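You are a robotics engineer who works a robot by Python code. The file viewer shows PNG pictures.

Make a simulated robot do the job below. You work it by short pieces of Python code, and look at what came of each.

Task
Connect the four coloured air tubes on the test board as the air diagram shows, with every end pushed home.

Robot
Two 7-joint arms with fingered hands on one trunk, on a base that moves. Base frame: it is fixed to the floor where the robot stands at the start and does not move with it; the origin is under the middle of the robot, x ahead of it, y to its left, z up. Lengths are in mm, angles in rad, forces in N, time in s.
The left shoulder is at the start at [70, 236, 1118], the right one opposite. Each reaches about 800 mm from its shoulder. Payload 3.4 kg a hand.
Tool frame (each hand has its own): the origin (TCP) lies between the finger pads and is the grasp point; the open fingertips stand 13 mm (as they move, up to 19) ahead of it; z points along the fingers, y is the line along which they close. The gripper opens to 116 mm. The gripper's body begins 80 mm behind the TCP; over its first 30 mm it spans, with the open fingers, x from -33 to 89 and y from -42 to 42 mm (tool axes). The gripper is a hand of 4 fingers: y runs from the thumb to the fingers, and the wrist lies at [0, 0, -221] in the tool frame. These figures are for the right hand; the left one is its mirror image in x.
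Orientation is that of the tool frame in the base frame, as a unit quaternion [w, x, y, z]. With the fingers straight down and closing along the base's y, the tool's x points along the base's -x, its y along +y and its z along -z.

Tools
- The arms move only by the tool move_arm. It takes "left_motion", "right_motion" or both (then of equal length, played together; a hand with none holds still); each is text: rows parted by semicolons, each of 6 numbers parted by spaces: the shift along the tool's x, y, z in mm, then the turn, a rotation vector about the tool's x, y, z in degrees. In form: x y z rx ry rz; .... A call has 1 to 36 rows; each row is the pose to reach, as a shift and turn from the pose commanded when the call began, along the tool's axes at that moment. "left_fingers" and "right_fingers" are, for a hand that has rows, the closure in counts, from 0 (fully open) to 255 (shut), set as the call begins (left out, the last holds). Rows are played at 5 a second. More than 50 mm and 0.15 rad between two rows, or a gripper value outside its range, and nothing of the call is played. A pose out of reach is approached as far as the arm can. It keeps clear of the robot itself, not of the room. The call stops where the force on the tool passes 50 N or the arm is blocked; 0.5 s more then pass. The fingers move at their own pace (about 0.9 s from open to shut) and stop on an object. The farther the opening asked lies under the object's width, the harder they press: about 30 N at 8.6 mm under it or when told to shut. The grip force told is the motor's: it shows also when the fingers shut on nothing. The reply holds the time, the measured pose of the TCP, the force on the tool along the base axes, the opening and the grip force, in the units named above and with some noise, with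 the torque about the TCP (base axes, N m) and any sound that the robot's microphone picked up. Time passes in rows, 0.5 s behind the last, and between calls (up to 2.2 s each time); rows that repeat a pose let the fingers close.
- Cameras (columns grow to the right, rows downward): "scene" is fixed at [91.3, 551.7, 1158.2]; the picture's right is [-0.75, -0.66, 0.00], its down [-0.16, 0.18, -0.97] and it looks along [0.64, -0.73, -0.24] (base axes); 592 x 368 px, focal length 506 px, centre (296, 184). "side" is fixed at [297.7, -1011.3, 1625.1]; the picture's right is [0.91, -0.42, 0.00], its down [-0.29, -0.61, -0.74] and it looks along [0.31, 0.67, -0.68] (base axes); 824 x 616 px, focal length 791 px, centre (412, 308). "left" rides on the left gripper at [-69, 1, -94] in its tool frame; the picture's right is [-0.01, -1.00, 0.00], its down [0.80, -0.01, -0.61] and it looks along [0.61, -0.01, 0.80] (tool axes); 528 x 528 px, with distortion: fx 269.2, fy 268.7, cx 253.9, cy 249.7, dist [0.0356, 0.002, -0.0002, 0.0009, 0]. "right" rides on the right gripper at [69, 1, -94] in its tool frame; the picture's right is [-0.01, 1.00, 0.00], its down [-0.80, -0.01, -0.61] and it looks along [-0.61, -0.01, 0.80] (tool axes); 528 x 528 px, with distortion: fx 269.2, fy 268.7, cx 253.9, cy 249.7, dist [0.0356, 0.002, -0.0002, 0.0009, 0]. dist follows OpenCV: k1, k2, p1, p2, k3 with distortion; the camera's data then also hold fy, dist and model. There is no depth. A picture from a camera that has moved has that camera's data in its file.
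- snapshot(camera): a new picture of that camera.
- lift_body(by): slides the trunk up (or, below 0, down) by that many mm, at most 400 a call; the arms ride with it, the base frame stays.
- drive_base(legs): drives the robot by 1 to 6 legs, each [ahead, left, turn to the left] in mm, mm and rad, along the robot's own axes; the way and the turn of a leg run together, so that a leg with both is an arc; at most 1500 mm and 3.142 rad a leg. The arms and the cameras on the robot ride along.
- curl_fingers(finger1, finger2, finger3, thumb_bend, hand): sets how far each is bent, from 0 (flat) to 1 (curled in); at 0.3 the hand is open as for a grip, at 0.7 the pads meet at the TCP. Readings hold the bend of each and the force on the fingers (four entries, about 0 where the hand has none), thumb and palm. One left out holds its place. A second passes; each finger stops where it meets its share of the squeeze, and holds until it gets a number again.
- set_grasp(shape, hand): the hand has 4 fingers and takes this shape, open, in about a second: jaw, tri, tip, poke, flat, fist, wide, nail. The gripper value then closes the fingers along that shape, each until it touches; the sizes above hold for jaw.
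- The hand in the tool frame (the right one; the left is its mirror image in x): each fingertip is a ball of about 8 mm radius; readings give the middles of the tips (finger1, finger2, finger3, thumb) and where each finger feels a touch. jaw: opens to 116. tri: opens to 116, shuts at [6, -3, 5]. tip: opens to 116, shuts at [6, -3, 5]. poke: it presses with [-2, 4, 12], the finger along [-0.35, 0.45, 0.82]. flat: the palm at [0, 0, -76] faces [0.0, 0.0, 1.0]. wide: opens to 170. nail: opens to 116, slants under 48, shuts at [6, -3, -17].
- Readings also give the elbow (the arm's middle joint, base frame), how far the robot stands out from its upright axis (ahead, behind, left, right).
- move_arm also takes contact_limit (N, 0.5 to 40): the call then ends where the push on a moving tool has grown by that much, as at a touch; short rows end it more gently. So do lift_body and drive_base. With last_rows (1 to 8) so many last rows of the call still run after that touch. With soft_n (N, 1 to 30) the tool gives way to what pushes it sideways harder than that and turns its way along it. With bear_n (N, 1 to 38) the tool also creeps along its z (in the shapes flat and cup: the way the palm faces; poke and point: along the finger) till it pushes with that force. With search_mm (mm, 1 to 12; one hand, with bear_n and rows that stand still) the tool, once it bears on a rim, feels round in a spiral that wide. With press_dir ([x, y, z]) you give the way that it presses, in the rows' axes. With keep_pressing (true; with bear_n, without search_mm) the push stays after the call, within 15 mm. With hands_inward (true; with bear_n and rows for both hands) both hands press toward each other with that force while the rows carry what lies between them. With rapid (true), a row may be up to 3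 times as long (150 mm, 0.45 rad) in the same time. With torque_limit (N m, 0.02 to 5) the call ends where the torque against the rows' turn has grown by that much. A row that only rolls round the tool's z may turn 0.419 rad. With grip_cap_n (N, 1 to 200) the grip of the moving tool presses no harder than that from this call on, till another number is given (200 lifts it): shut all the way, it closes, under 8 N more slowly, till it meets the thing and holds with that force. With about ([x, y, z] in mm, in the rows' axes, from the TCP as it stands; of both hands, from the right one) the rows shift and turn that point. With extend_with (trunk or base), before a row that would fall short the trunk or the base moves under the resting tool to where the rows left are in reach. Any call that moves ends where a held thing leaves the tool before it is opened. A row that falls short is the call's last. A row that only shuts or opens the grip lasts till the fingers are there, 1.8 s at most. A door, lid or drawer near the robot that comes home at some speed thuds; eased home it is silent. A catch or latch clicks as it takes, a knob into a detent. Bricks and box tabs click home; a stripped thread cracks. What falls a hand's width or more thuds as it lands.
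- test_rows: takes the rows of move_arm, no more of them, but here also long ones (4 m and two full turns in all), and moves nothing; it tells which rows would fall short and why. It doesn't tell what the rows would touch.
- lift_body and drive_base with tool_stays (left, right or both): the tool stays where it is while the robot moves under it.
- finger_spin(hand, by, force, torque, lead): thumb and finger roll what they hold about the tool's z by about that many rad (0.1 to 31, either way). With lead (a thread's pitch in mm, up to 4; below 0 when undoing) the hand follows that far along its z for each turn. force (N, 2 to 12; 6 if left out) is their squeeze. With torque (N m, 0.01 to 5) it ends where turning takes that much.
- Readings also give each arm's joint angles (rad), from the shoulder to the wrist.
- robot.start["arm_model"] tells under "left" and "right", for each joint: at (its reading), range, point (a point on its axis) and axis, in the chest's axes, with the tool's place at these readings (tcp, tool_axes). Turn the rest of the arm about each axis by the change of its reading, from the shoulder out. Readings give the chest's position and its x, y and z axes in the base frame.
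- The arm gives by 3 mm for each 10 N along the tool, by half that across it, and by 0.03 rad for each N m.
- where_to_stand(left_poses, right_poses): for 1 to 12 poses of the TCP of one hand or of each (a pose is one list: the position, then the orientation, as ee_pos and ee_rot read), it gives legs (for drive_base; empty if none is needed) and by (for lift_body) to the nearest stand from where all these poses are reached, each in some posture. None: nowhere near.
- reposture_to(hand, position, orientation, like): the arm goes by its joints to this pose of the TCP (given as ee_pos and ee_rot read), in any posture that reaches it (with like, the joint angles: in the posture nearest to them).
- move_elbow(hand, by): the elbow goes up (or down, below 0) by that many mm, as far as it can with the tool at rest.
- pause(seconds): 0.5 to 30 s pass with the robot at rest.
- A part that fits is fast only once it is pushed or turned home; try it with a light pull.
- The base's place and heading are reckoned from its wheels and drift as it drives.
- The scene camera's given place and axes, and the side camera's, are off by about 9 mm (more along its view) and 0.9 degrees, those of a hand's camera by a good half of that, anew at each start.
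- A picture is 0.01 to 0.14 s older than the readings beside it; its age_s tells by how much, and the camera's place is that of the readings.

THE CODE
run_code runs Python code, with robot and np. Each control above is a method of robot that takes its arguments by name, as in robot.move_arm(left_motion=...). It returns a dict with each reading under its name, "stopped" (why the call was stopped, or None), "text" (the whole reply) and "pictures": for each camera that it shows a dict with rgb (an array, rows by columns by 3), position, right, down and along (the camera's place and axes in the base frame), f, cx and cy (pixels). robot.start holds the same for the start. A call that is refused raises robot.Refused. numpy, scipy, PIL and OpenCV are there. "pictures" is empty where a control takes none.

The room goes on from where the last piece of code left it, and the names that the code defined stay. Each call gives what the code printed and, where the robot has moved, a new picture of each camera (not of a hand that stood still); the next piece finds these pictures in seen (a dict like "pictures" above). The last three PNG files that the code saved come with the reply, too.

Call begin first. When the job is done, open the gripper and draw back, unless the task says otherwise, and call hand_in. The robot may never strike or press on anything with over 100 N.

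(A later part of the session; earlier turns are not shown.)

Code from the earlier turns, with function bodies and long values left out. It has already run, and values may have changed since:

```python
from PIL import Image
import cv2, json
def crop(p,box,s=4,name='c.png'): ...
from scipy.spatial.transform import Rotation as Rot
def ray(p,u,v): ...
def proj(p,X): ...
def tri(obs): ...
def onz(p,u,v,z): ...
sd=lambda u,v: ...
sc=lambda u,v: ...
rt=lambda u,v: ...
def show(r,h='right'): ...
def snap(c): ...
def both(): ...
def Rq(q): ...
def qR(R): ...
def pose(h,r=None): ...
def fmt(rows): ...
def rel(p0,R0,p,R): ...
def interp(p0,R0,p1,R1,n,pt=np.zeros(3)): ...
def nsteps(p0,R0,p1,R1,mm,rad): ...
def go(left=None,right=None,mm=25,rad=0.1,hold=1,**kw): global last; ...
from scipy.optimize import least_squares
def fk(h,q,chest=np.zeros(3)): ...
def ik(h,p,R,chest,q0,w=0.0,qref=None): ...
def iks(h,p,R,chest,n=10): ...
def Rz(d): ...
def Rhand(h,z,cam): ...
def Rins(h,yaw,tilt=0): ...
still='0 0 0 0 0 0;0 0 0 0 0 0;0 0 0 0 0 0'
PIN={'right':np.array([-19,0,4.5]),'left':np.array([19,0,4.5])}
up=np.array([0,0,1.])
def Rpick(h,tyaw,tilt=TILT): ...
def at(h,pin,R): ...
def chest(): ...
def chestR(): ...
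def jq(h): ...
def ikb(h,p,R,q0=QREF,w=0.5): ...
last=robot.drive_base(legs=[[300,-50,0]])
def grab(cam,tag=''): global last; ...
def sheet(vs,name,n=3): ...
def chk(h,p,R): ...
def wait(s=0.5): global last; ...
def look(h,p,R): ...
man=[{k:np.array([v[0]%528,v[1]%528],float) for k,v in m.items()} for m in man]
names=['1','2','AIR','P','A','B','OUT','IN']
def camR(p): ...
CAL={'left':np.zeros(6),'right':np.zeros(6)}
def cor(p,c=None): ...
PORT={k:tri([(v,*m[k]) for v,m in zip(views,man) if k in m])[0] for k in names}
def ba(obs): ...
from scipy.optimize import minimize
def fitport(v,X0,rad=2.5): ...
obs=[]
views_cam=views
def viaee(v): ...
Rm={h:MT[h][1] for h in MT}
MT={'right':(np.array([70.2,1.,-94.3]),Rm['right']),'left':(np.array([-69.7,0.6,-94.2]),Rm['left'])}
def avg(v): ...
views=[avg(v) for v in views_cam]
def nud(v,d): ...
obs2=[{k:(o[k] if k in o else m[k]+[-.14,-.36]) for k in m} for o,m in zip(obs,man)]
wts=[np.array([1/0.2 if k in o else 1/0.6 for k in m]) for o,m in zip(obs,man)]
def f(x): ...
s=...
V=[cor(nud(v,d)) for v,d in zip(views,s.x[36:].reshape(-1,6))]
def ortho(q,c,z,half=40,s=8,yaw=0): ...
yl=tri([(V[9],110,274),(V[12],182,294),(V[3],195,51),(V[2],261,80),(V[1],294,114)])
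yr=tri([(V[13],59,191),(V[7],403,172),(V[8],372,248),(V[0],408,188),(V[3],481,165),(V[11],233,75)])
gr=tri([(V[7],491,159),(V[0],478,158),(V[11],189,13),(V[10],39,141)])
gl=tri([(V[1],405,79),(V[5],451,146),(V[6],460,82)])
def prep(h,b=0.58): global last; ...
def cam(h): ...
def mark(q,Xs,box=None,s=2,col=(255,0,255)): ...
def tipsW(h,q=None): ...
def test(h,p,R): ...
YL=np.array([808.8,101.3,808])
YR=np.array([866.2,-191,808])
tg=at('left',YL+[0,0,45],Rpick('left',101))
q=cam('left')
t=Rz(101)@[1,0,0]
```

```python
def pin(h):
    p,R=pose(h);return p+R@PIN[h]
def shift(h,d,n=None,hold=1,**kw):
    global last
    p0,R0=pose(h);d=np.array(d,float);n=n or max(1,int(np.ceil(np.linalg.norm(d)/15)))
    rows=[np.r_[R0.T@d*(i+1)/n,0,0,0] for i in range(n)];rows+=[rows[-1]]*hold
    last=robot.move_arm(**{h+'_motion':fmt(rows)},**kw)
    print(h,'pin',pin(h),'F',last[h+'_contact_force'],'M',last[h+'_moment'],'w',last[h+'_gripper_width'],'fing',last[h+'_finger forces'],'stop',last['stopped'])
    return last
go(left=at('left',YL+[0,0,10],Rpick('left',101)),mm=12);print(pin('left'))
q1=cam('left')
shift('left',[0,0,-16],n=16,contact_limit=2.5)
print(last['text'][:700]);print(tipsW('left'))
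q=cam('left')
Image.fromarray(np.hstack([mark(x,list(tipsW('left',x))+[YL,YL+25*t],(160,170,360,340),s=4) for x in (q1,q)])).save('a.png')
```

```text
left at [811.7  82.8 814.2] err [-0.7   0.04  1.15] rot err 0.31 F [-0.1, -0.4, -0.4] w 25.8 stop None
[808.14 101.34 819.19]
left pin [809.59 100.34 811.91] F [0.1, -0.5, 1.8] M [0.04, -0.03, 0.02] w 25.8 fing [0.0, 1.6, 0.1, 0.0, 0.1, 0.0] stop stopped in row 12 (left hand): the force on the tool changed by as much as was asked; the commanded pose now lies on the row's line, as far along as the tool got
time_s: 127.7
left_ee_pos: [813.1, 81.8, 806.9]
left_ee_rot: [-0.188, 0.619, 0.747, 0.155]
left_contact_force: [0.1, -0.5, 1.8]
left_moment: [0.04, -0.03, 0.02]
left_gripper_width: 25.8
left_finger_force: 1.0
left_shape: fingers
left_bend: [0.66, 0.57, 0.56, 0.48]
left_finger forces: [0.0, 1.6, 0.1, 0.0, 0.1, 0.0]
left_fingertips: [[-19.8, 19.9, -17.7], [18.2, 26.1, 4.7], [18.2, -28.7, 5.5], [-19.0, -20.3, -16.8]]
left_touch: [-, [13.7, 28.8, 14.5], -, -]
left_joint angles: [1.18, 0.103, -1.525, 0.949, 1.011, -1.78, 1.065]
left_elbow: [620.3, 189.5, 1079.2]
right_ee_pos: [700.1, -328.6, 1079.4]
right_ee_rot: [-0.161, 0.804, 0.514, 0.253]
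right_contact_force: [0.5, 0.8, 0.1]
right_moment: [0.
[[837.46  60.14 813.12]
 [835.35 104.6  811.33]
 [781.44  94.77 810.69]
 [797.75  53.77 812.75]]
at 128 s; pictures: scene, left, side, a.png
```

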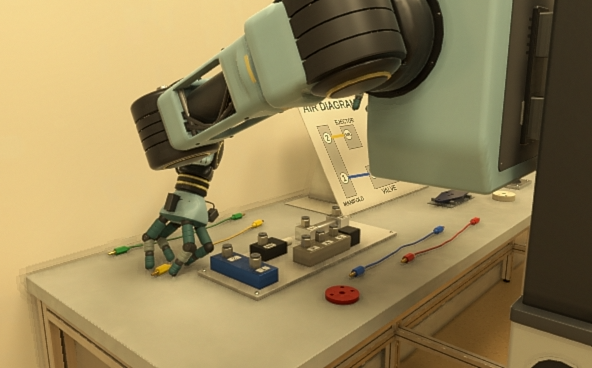

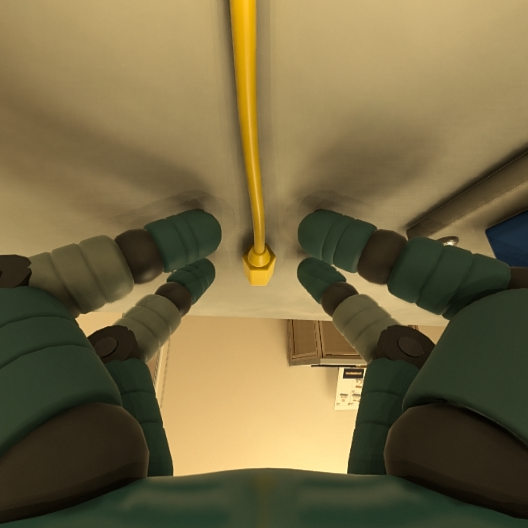

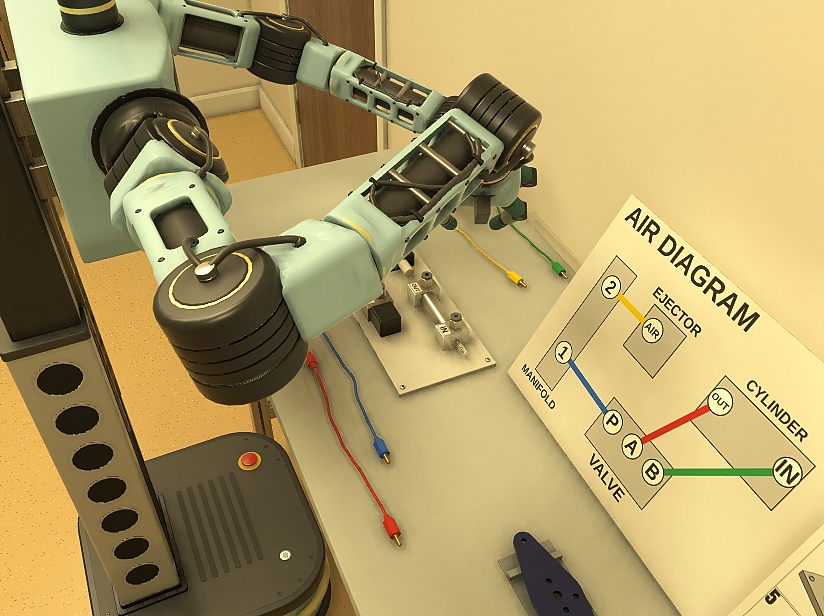

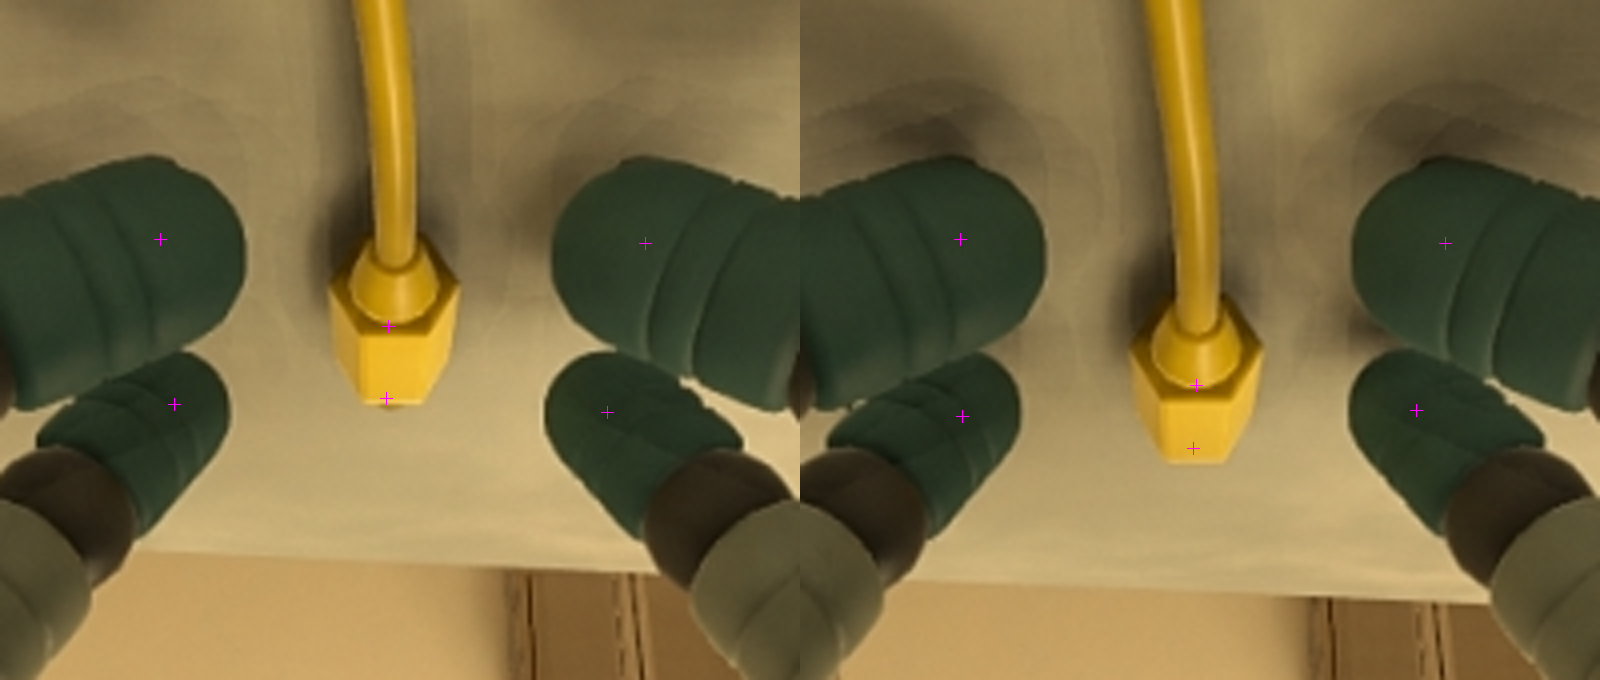

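```python
def curl(h,b,n=1,**kw):
    global last
    for i in range(n):
        last=robot.curl_fingers(finger2=b,finger3=b,hand=h,**kw)
        print(h,'bend',last[h+'_bend'],'fing',last[h+'_finger forces'],'ff',last[h+'_finger_force'],'tips',last[h+'_fingertips'][1:3],'touch',last.get(h+'_touch'),'F',last[h+'_contact_force'],last['stopped'])
curl('left',0.64);curl('left',0.8)
q1=cam('left');show(last,'left')
Image.fromarray(mark(q1,list(tipsW('left',q1)),(160,170,360,340),s=4)).save('a.png')
```

```text
left bend [0.66, 0.65, 0.67, 0.48] fing [0.0, 0.5, 0.6, 0.0, 0.0, 0.0] ff 0.7 tips [[18.6, 16.3, 4.0], [19.2, -13.9, 3.2]] touch [None, [14.5, 16.0, 12.7], [14.9, -11.9, 12.2], None] F [-0.3, 0.6, 1.5] None
left bend [0.66, 0.65, 0.72, 0.48] fing [0.0, 8.8, 8.6, 0.1, 0.1, 0.1] ff 8.5 tips [[18.8, 15.6, 5.0], [19.6, -5.5, 1.9]] touch [None, [16.7, 10.8, 7.1], [17.0, -0.8, 5.3], None] F [0.2, 2.1, 3.0] None
t 131.0 stop None pos [812.7, 83.0, 806.5] rot [-0.189, 0.618, 0.747, 0.154] F [1.3, 0.3, 2.1] M [0.02, 0.01, -0.02] w 25.8 ff 9.2
  bend [0.66, 0.65, 0.72, 0.48] fing [0.0, 9.0, 8.8, 0.0, 0.1, 0.0] tips [[-19.8, 19.9, -17.7], [18.8, 15.6, 5.0], [18.8, -4.9, 2.4], [-19.0, -20.3, -16.8]]
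at 131 s; pictures: scene, side, a.png
```

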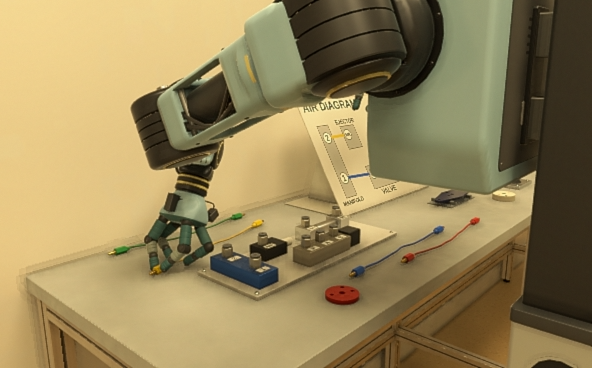

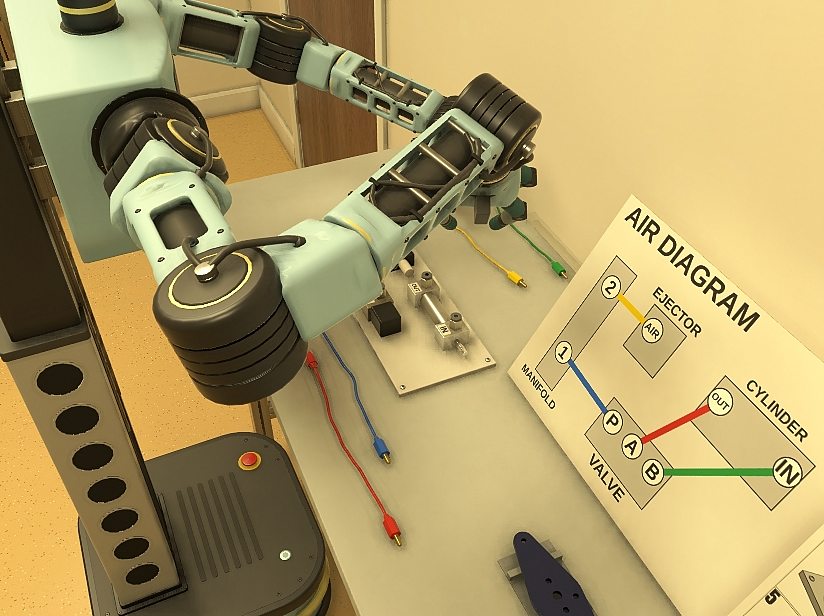

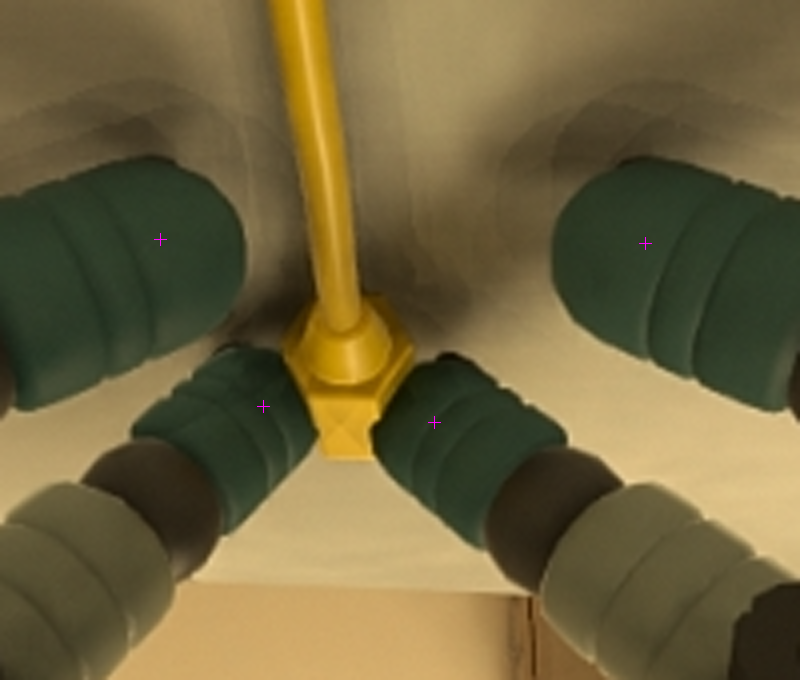

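```python
shift('left',[0.4,-2,22],n=6)
print(last['left_fingertips'],last.get('left_touch'))
q2=cam('left');show(last,'left')
Image.fromarray(np.hstack([mark(x,list(tipsW('left',x)),(160,170,360,340),s=4) for x in (q1,q2)])).save('a.png')
```

```text
left pin [809.99  98.16 832.56] F [0.2, 0.1, -0.2] M [0.0, 0.01, 0.01] w 25.8 fing [0.1, 6.6, 6.6, 0.1, 0.1, 0.1] stop None
[[-19.8, 19.9, -17.7], [19.1, 11.3, 2.8], [18.5, -0.8, -0.2], [-19.0, -20.3, -16.8]] [None, [17.1, 10.5, 9.1], [17.0, 0.1, 9.0], None]
t 133.1 stop None pos [813.5, 79.5, 827.7] rot [-0.188, 0.619, 0.747, 0.153] F [0.5, 0.0, 0.0] M [0.02, 0.0, 0.0] w 25.8 ff 6.6
  bend [0.66, 0.68, 0.74, 0.48] fing [0.0, 6.7, 6.5, 0.0, 0.1, 0.0] tips [[-19.8, 19.9, -17.7], [19.1, 11.3, 2.8], [18.5, -0.8, -0.2], [-19.0, -20.3, -16.8]]
at 133 s; pictures: scene, left, side, a.png
```

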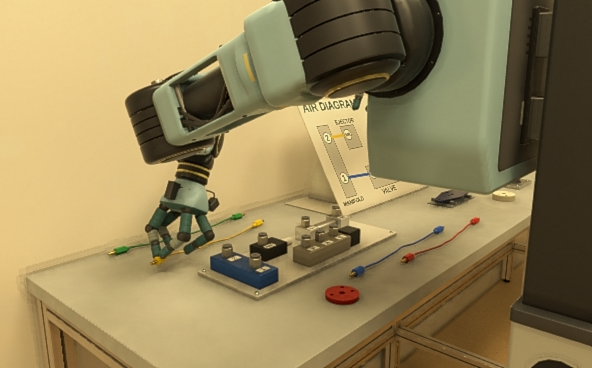

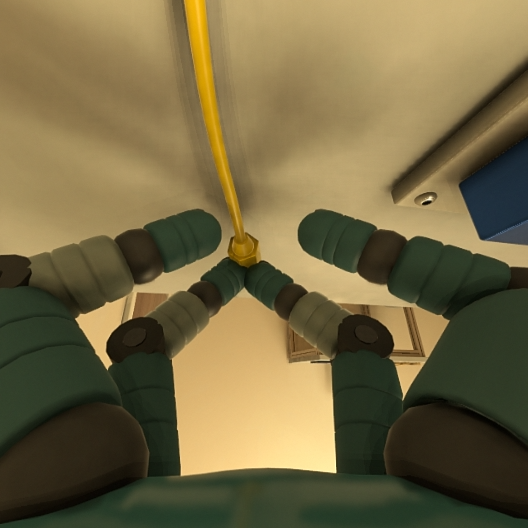

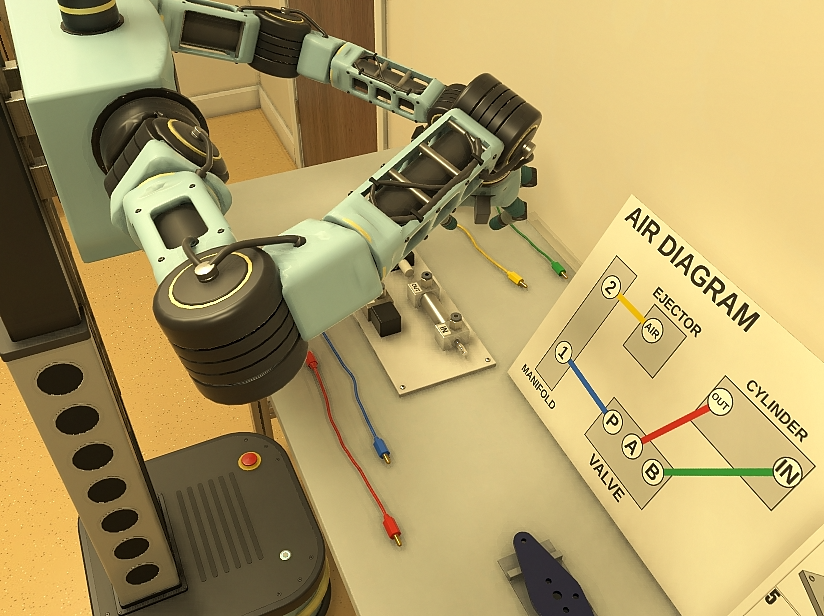

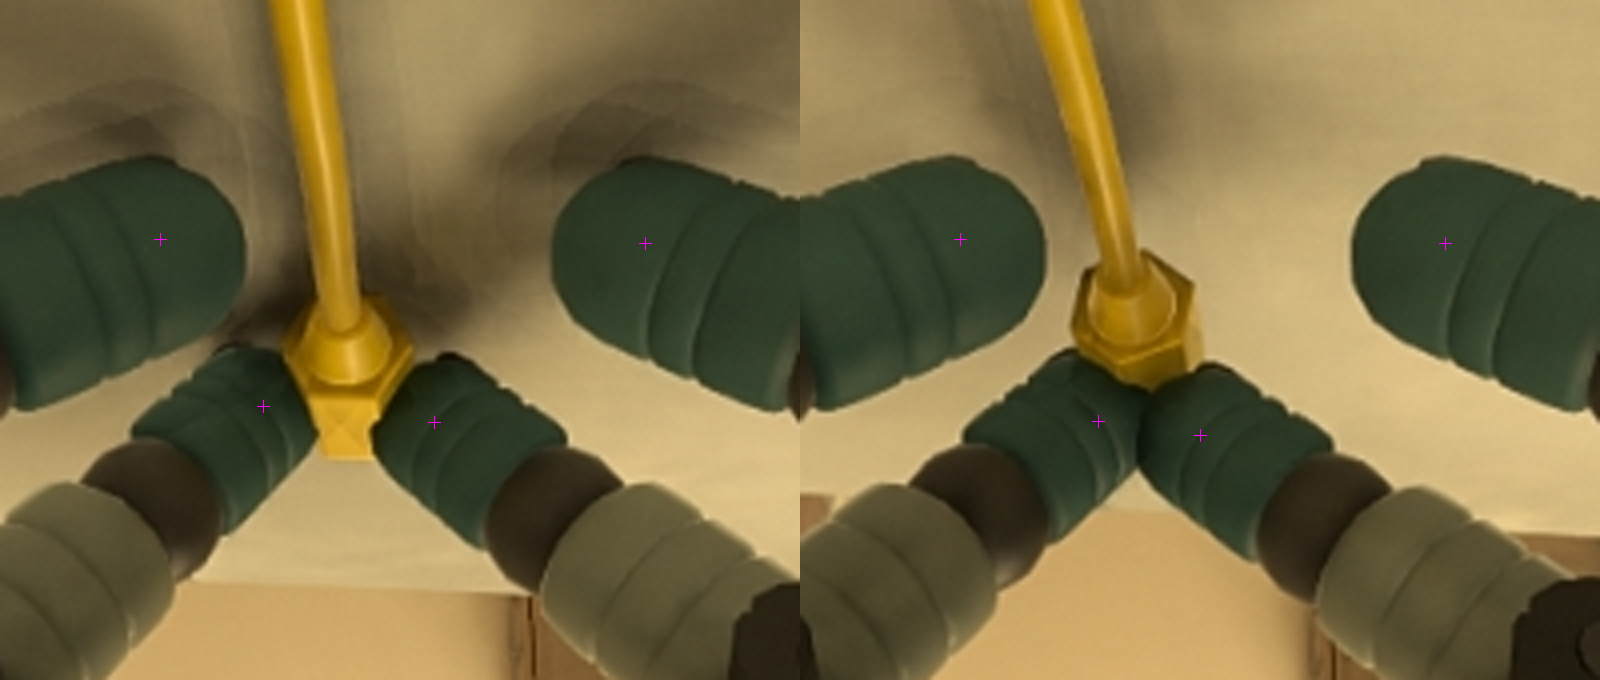

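```python
shift('left',[-0.4,2,-20],n=14,contact_limit=1.5)
print(last['left_fingertips'],last.get('left_touch'))
curl('left',0.58,2)
shift('left',[0,0,40],n=4)
q2=cam('left')
Image.fromarray(mark(q2,list(tipsW('left',q2))+[YL,YL+25*t],(160,120,360,340),s=4)).save('a.png')
```

```text
left pin [808.69 100.46 816.26] F [-0.5, 0.2, 0.9] M [-0.01, -0.02, 0.0] w 25.8 fing [0.0, 7.1, 6.9, 0.0, 0.0, 0.0] stop stopped in row 14 (left hand): the force on the tool changed by as much as was asked; the commanded pose now lies on the row's line, as far along as the tool got
[[-19.8, 19.9, -17.7], [19.1, 11.3, 2.8], [18.5, -0.8, -0.2], [-19.0, -20.3, -16.8]] [None, [16.8, 9.8, 9.2], [16.7, -0.8, 7.9], None]
left bend [0.66, 0.57, 0.58, 0.48] fing [0.0, 0.0, 0.1, 0.0, 0.0, 0.0] ff 0.1 tips [[19.3, 26.3, 3.7], [19.0, -25.6, 4.7]] touch None F [0.0, -0.7, 0.4] None
left bend [0.66, 0.57, 0.57, 0.48] fing [0.0, 0.1, 0.0, 0.0, 0.0, 0.0] ff 0.0 tips [[19.3, 26.3, 3.7], [19.0, -26.7, 5.7]] touch None F [-0.8, -0.5, -0.2] None
left pin [809.59  99.86 856.26] F [0.0, -0.4, -0.2] M [0.01, 0.01, -0.03] w 25.8 fing [0.0, 0.0, 0.0, 0.0, 0.0, 0.1] stop None
at 140 s; pictures: scene, left, side, a.png
```

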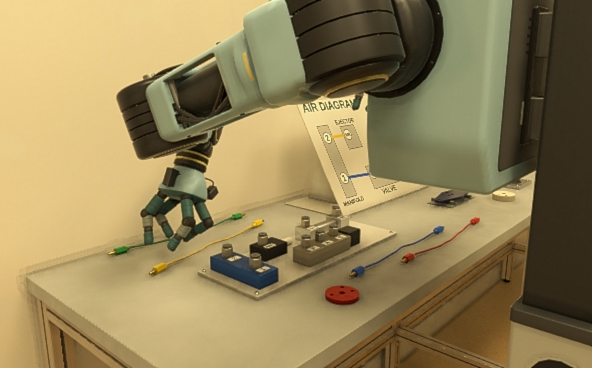

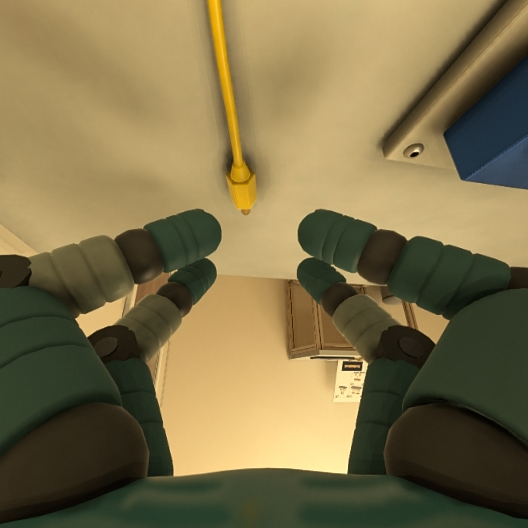

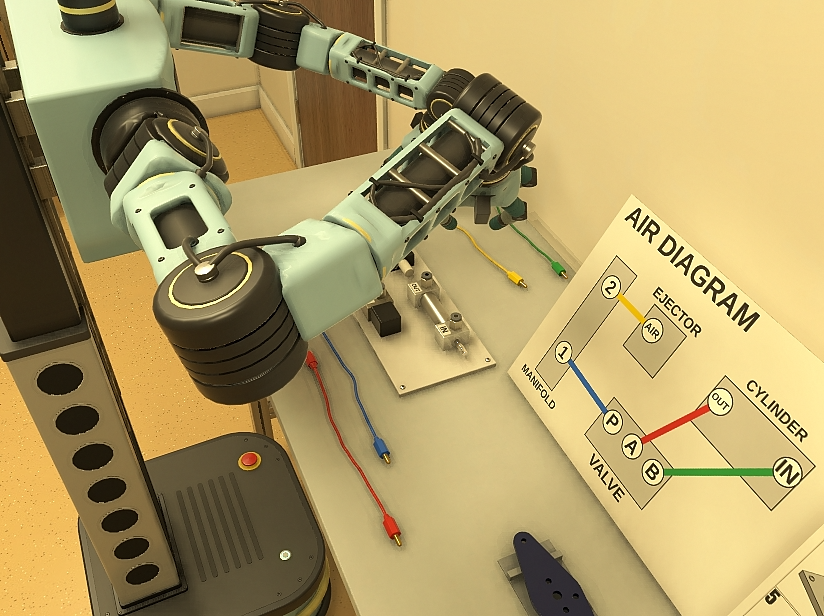

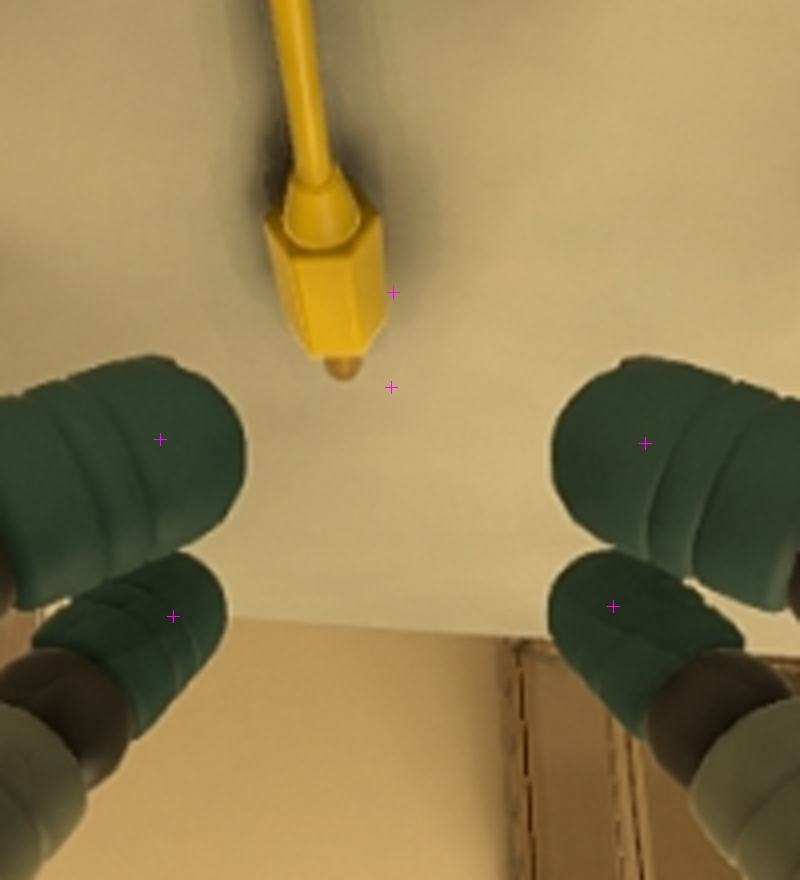

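```python
ZP=808.5
def plugmodel(c,a,x,Rh=7.4):
    a=a/np.linalg.norm(a);x=x-a*(x@a);x/=np.linalg.norm(x);y=np.cross(a,x)
    def ring(s,r,n): 
        th=np.arange(n)*2*np.pi/n;return c+a*s+r*(np.outer(np.cos(th),x)+np.outer(np.sin(th),y))
    return [np.vstack([ring(-11,Rh,6),ring(11,Rh,6)]),np.vstack([ring(-11,5.4,12),ring(-19,2.9,12)]),np.vstack([ring(-19,2,8),ring(-27,2,8)]),np.vstack([ring(11,3,12),ring(22.5,3,12),ring(24.2,2,12),ring(25,.5,6)])]
def colmask(rgb,col):
    f=cv2.GaussianBlur(rgb,(0,0),0.5).astype(float)+1;r,g,b=f[...,0],f[...,1],f[...,2]
    sg=lambda v:np.clip(v+.5,0,1)
    if col=='yellow': return sg((0.36-b/r)/0.2)*sg((g/r-.62)/.06)
    if col=='red': return sg((0.5-g/r)/0.25)
    if col=='green': return sg((g/r-1.3)/0.6)*sg((0.72-b/g)/.1)
    if col=='blue': return sg((b/r-1.05)/0.7)*sg((b/g-1.0)/.2)
def rend(q,parts,box,s=4):
    im=np.zeros(((box[3]-box[1])*s,(box[2]-box[0])*s),np.uint8)
    for P_ in parts:
        uv=((proj(q,P_)-box[:2]+.5)*s-.5)*16
        cv2.fillConvexPoly(im,cv2.convexHull(np.round(uv).astype(np.int32)),255,cv2.LINE_8,4)
    return cv2.resize(im,None,fx=1/s,fy=1/s,interpolation=cv2.INTER_AREA)/255.
def bbox(q,c,mm=42):
    u,v=proj(q,c);r=mm*q['f']/((c-q['position'])@q['along']);H,W=q['rgb'].shape[:2]
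    return np.array([max(0,u-r),max(0,v-r),min(W,u+r),min(H,v+r)]).astype(int)
def drawplug(q,parts,box,size=400,extra=()):
    s=size/max(box[2]-box[0],box[3]-box[1]);im=np.zeros((size,size,3),np.uint8)
    c=cv2.resize(q['rgb'][box[1]:box[3],box[0]:box[2]],None,fx=s,fy=s,interpolation=cv2.INTER_CUBIC)[:size,:size];im[:c.shape[0],:c.shape[1]]=c
    for P_ in parts:
        uv=(proj(q,P_)-box[:2]+.5)*s-.5;cv2.polylines(im,[cv2.convexHull(np.round(uv).astype(np.int32))],True,(255,0,255),1)
    for X in extra:
        uv=(proj(q,X)-box[:2]+.5)*s-.5;cv2.drawMarker(im,tuple(int(round(a)) for a in uv),(0,255,255),cv2.MARKER_CROSS,12,1)
    return im
def fitflat(q,col,c0,yaw0,z=None):
    z=z or ZP;c0=np.array([c0[0],c0[1],z]);box=bbox(q,c0);M=colmask(q['rgb'][box[1]:box[3],box[0]:box[2]],col)
    def mod(x): 
        a=Rz(x[2])@[1,0,0];return plugmodel(np.array([x[0],x[1],z]),a,np.cross(a,up))
    def cost(x):
        m=mod(x);A=rend(q,m[:3],box);return ((A-M)**2*(1-rend(q,m[3:],box)*(1-A))).sum()
    st=min(((cost([c0[0]+a,c0[1]+b,yaw0]),c0[0]+a,c0[1]+b) for a in range(-15,16,5) for b in range(-15,16,5)))
    x=np.array([st[1],st[2],yaw0])
    for k in (3,1): x=minimize(cost,x,method='Nelder-Mead',options={'initial_simplex':x+np.vstack([np.zeros(3),np.diag([k,k,3*k])]),'xatol':.05,'fatol':.05}).x
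    return np.array([x[0],x[1],z]),x[2],drawplug(q,mod(x),box)
NP={'right':np.array([-19,0,-17.5]),'left':np.array([19,0,-17.5])}
def atn(h,p,R): return np.array(p,float)-R@NP[h],R
robot.set_grasp(shape='nail',hand='left')
go(left=atn('left',[816,100,855],Rpick('left',105,0)),left_fingers=190,hold=3)
q=cam('left');c,yaw,im=fitflat(q,'yellow',[816,100],105);print(c,yaw,last['left_fingertips'])
c2,yaw2,im2=fitflat(V[13],'yellow',YR,-79);print(c2,yaw2)
Image.fromarray(np.hstack([im,im2])).save('a.png')
```

```text
left at [821.5  82.4 837.5] err [0.58 0.75 0.  ] rot err 0.54 F [0.4, -0.3, 0.1] w 28.8 stop None
[818.06  98.55 808.5 ] 105.01539493671692 [[-19.1, 22.8, -18.0], [19.2, 22.9, -18.6], [19.9, -21.9, -16.4], [-18.6, -23.7, -16.6]]
[ 867.65 -190.95  808.5 ] -78.33923343213148
at 143 s; pictures: scene, left, side, a.png
```

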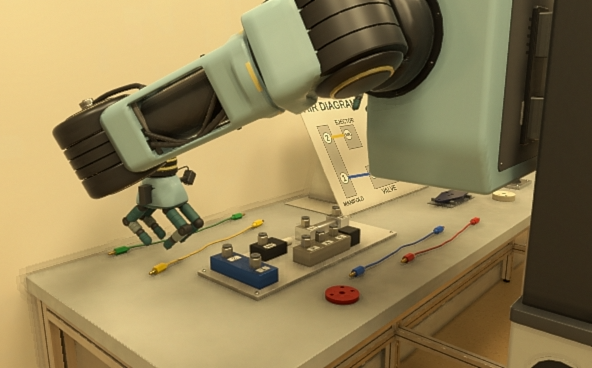

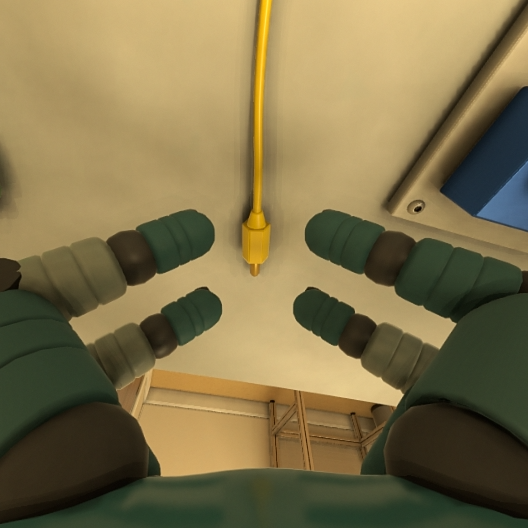

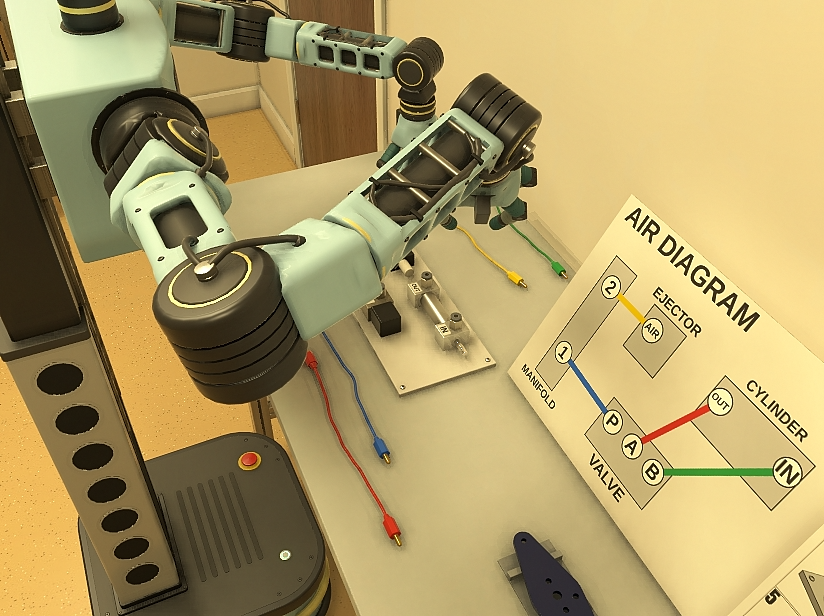

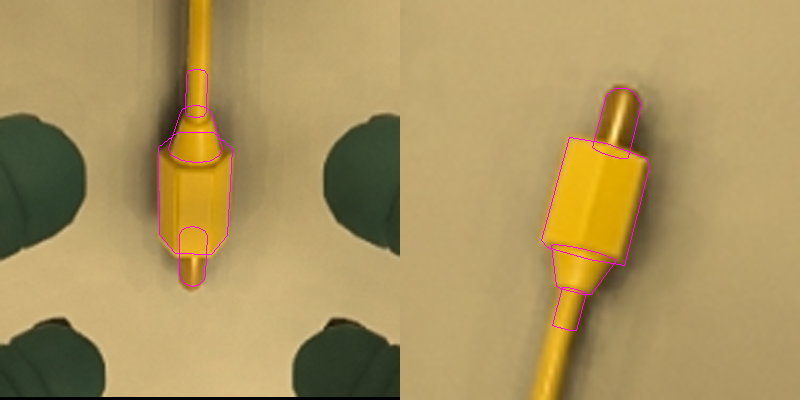

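```python
def npin(h):
    p,R=pose(h);return p+R@NP[h]
def hs(h):
    print(h,'npin',npin(h),'F',last[h+'_contact_force'],'w',last[h+'_gripper_width'],'ff',last[h+'_finger_force'],'fing',last[h+'_finger forces'],'\n  tips',last[h+'_fingertips'],'\n  touch',last.get(h+'_touch'),last['stopped'])
def stay(h,n=3,**kw):
    global last
    last=robot.move_arm(**{h+'_motion':';'.join(['0 0 0 0 0 0']*n)},**kw);hs(h);return last
go(left=atn('left',[c[0],c[1],817],Rpick('left',yaw,0)),mm=12,left_fingers=200)
shift('left',[0,0,-12],n=12,contact_limit=2.0);hs('left')
q0=cam('left')
stay('left',8,left_fingers=255,grip_cap_n=5,bear_n=3)
q1=cam('left')
shift('left',[0,-1,20],n=4);hs('left')
q2=cam('left')
Image.fromarray(np.hstack([mark(x,list(tipsW('left',x)),(190,200,330,360),s=4) for x in (q0,q1,q2)])).save('a.png')
```

```text
left at [821.4  80.2 799.3] err [-1.59 -0.   -0.2 ] rot err 0.11 F [0.0, -0.1, -0.5] w 24.7 stop None
left pin [818.19  98.16 787.23] F [-0.1, -0.3, 1.2] M [-0.01, -0.02, 0.05] w 24.9 fing [0.0, 0.2, 0.5, 0.0, 0.7, 0.0] stop stopped in row 10 (left hand): the force on the tool changed by as much as was asked; the commanded pose now lies on the row's line, as far along as the tool got
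left npin [818.23  98.14 809.23] F [-0.1, -0.3, 1.2] w 24.9 ff 0.0 fing [0.0, 0.2, 0.5, 0.0, 0.7, 0.0] 
  tips [[-19.5, 21.1, -17.9], [19.3, 19.5, -18.5], [19.2, -20.0, -16.6], [-19.0, -20.8, -17.3]] 
  touch [None, None, [19.4, -18.5, -8.6], [-19.3, -19.1, -7.5]] stopped in row 10 (left hand): the force on the tool changed by as much as was asked; the commanded pose now lies on the row's line, as far along as the tool got
left npin [818.45  98.11 809.36] F [0.3, -1.8, 2.9] w 0.7 ff 5.1 fing [0.0, 5.1, 4.3, 0.1, 0.0, 0.0] 
  tips [[-18.6, 7.6, -16.6], [19.0, 13.5, -18.0], [19.0, -12.1, -17.7], [-18.6, -6.6, -17.1]] 
  touch [None, [17.7, 8.0, -15.0], [19.1, -7.4, -14.7], None] None
left pin [817.97  97.46 806.33] F [0.0, -0.3, -0.2] M [0.02, -0.01, 0.01] w 0.0 fing [0.0, 2.0, 2.1, 0.0, 0.1, 0.0] stop None
left npin [818.    97.43 828.33] F [0.0, -0.3, -0.2] w 0.0 ff 4.3 fing [0.0, 2.0, 2.1, 0.0, 0.1, 0.0] 
  tips [[-18.6, 7.6, -16.6], [19.0, 11.1, -17.6], [18.5, -9.8, -19.2], [-18.6, -6.6, -17.1]] 
  touch [None, [17.9, 5.9, -14.5], [18.9, -5.3, -15.5], None] None
at 153 s; pictures: scene, left, side, a.png
```

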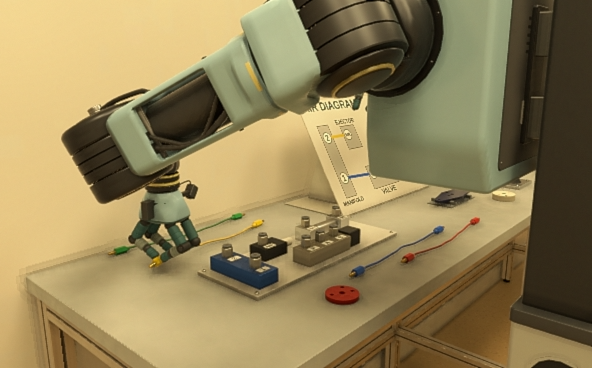

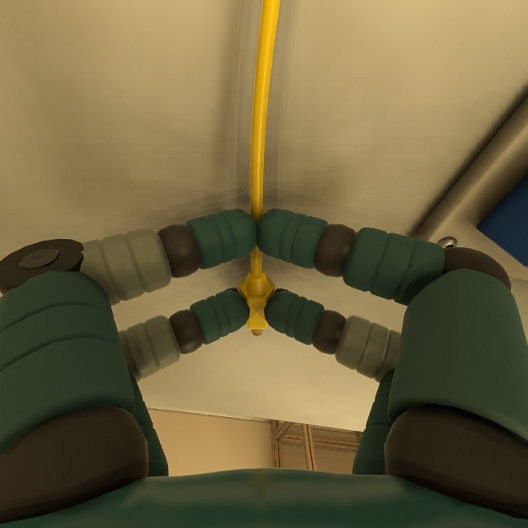

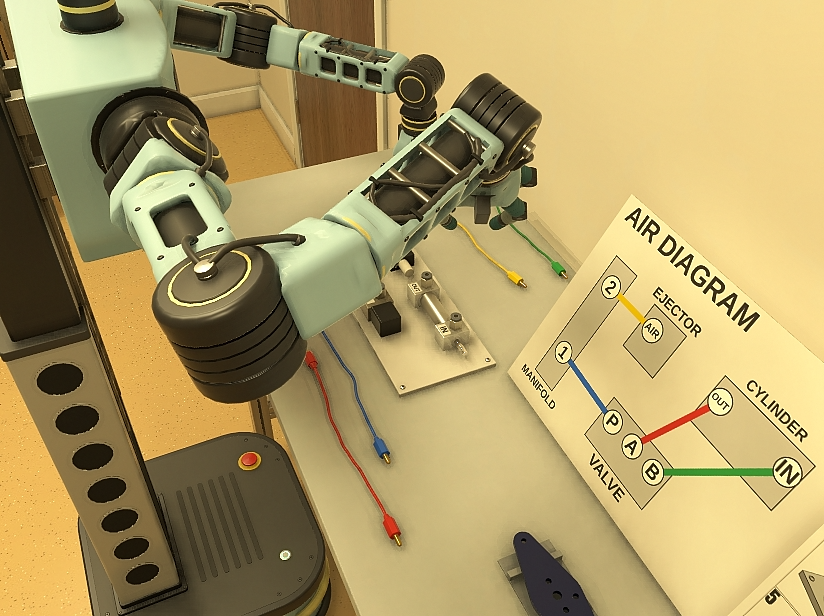

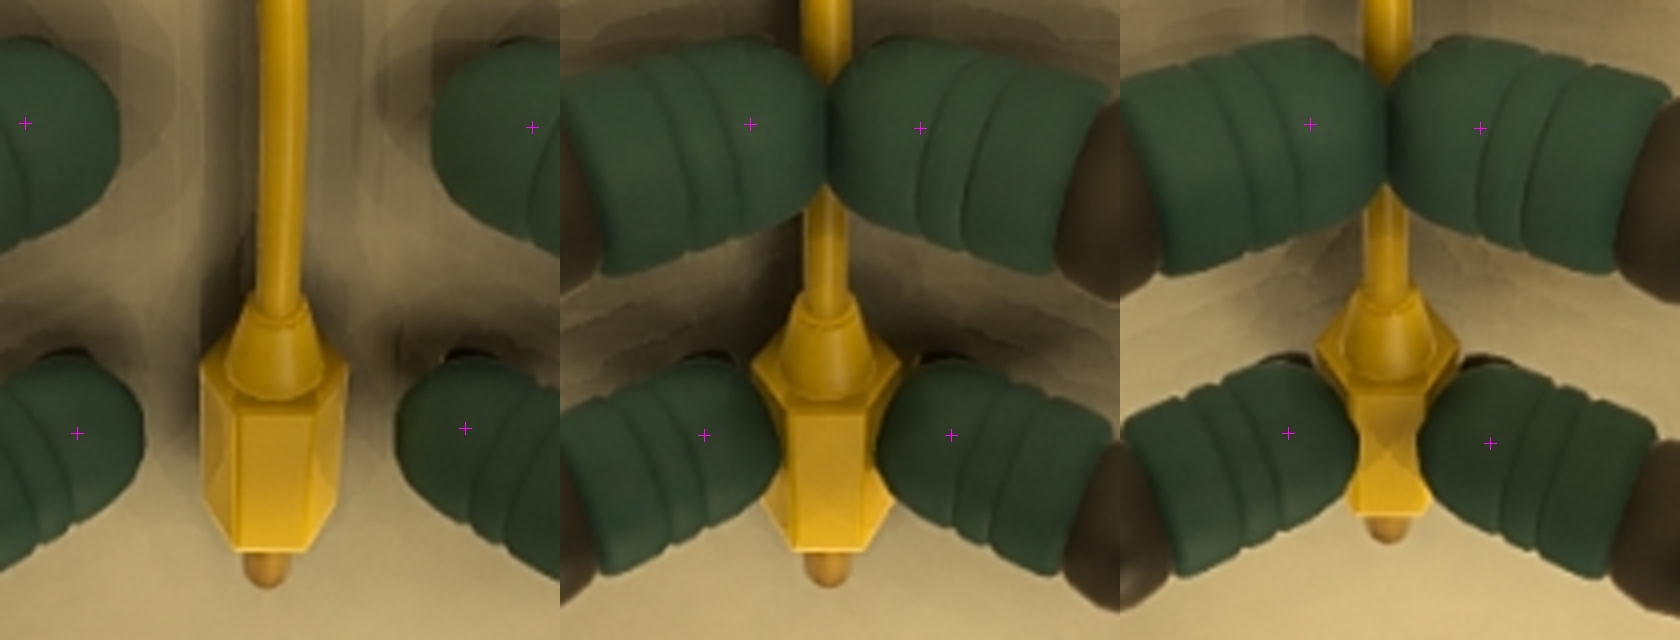

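```python
wait(8);hs('left');q0=cam('left')
stay('left',8,left_fingers=255,grip_cap_n=12);wait(3);hs('left');q1=cam('left')
stay('left',8,left_fingers=255,grip_cap_n=200);wait(3);hs('left');q2=cam('left')
Image.fromarray(np.hstack([mark(x,list(tipsW('left',x)),(190,200,330,360),s=4) for x in (q0,q1,q2)])).save('a.png')
```

```text
left npin [818.1   97.43 828.43] F [0.5, -0.6, 0.4] w 0.0 ff 5.0 fing [0.0, 2.0, 2.0, 0.0, 0.0, 0.1] 
  tips [[-18.6, 7.6, -16.6], [19.0, 11.1, -17.6], [18.5, -9.8, -19.2], [-18.6, -6.6, -17.1]] 
  touch [None, [16.9, 5.3, -15.1], [18.7, -5.1, -15.1], None] None
left npin [818.1   97.43 828.43] F [0.3, 0.6, 0.4] w 0.0 ff 5.3 fing [0.1, 1.9, 2.1, 0.0, 0.1, 0.1] 
  tips [[-18.6, 7.6, -16.6], [19.0, 11.1, -17.6], [18.5, -9.8, -19.2], [-18.6, -6.6, -17.1]] 
  touch [None, [18.0, 5.8, -14.7], [19.3, -4.9, -15.6], None] None
left npin [818.1   97.43 828.43] F [0.1, 1.2, -0.3] w 0.0 ff 4.8 fing [0.0, 2.0, 2.1, 0.0, 0.0, 0.0] 
  tips [[-18.6, 7.6, -16.6], [19.0, 11.1, -17.6], [18.5, -9.8, -19.2], [-18.6, -6.6, -17.1]] 
  touch [None, [17.1, 6.7, -14.4], [19.1, -4.7, -15.7], None] None
left npin [818.1   97.43 828.43] F [-0.7, -0.3, 0.2] w 0.0 ff 4.9 fing [0.1, 1.9, 2.2, 0.1, 0.0, 0.1] 
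  tips [[-18.6, 7.6, -16.6], [19.0, 11.1, -17.6], [18.5, -9.8, -19.2], [-18.6, -6.6, -17.1]] 
  touch [None, [17.4, 5.2, -14.7], [19.0, -4.4, -15.0], None] None
left npin [818.1   97.43 828.43] F [0.1, -0.1, 0.0] w 0.0 ff 5.5 fing [0.0, 2.1, 2.1, 0.0, 0.1, 0.1] 
  tips [[-18.6, 7.6, -16.6], [19.0, 11.1, -17.6], [18.5, -9.8, -19.2], [-18.6, -6.6, -17.1]] 
  touch [None, [17.1, 6.2, -15.8], [19.4, -4.4, -15.0], None] None
at 171 s; pictures: scene, side, a.png
```

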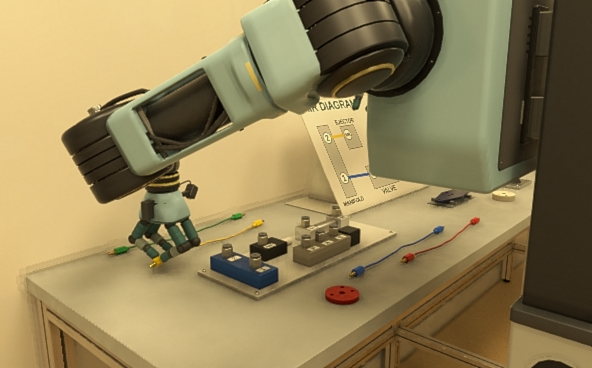

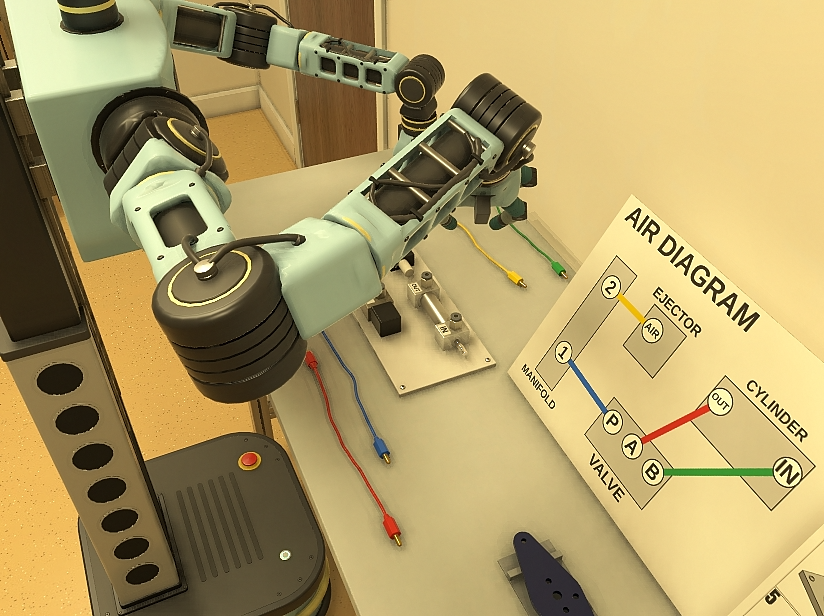

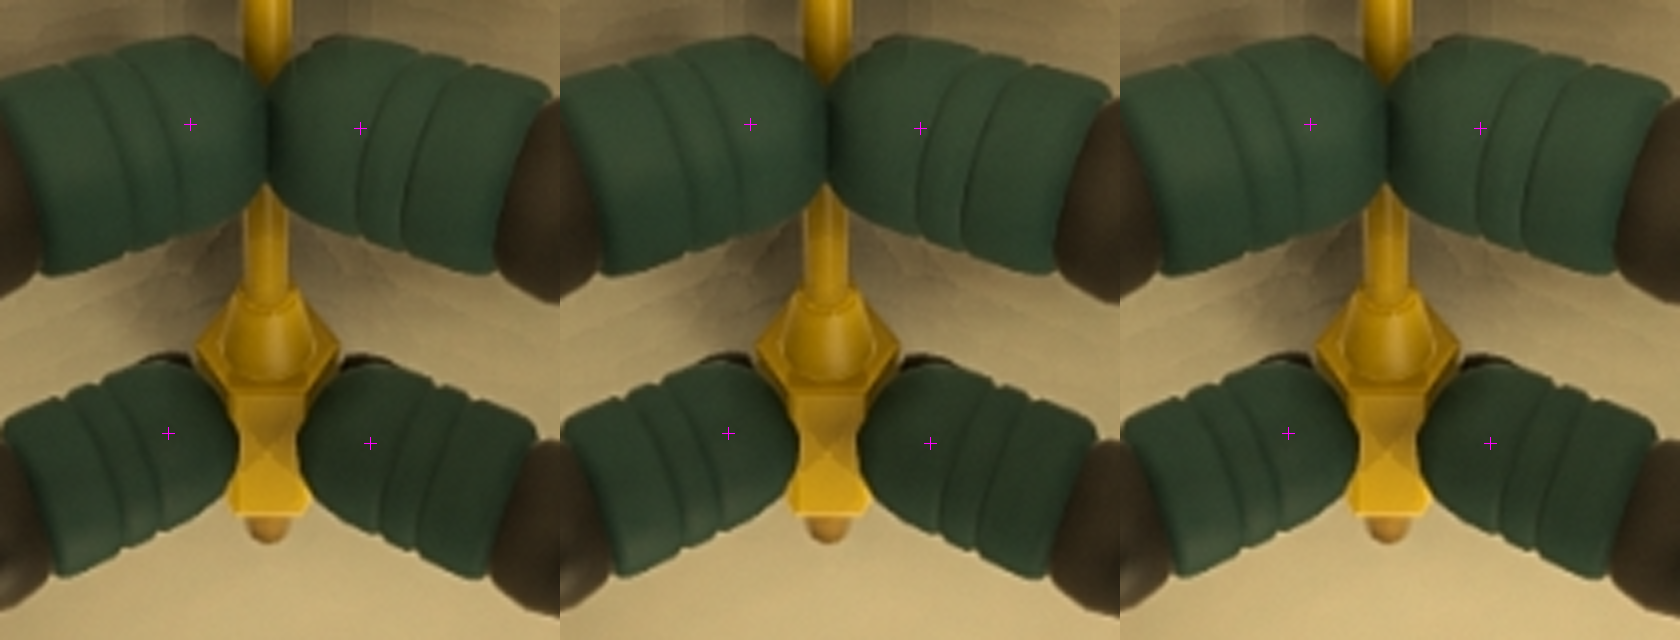

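```python
go(left=atn('left',[826,55,930],Rpick('left',103,0)),mm=10);hs('left')
s1=snap('scene')
go(left=atn('left',[830,0,1000],Rpick('left',103,10)),mm=10);hs('left')
s2=snap('scene')
Image.fromarray(np.hstack([cv2.resize(x['rgb'][60:300,100:340],None,fx=3,fy=3,interpolation=cv2.INTER_CUBIC) for x in (s1,s2)])).save('a.png')
```

```text
left at [829.8  36.5 911.8] err [-0.47  0.01 -0.7 ] rot err 0.16 F [-0.4, -0.2, 0.0] w 0.0 stop None
left npin [825.53  55.06 929.25] F [-0.4, -0.2, 0.0] w 0.0 ff 5.2 fing [0.1, 2.0, 2.0, 0.1, 0.0, 0.0] 
  tips [[-18.6, 7.6, -16.6], [19.0, 11.1, -17.6], [18.5, -9.8, -19.2], [-18.6, -6.6, -17.1]] 
  touch [None, [18.3, 6.3, -15.4], [18.9, -4.8, -14.5], None] None
left at [831.1 -15.5 980.4] err [-2.43 -0.23  0.93] rot err 0.42 F [-0.2, -0.1, -0.3] w 0.0 stop None
left npin [ 827.59   -0.29 1000.98] F [-0.2, -0.1, -0.3] w 0.0 ff 4.6 fing [0.0, 1.9, 2.0, 0.0, 0.1, 0.0] 
  tips [[-18.6, 7.6, -16.6], [19.0, 11.1, -17.6], [18.5, -9.8, -19.2], [-18.6, -6.6, -17.1]] 
  touch [None, [18.5, 5.0, -15.3], [19.5, -5.3, -14.0], None] None
at 177 s; pictures: scene, left, side, a.png
```

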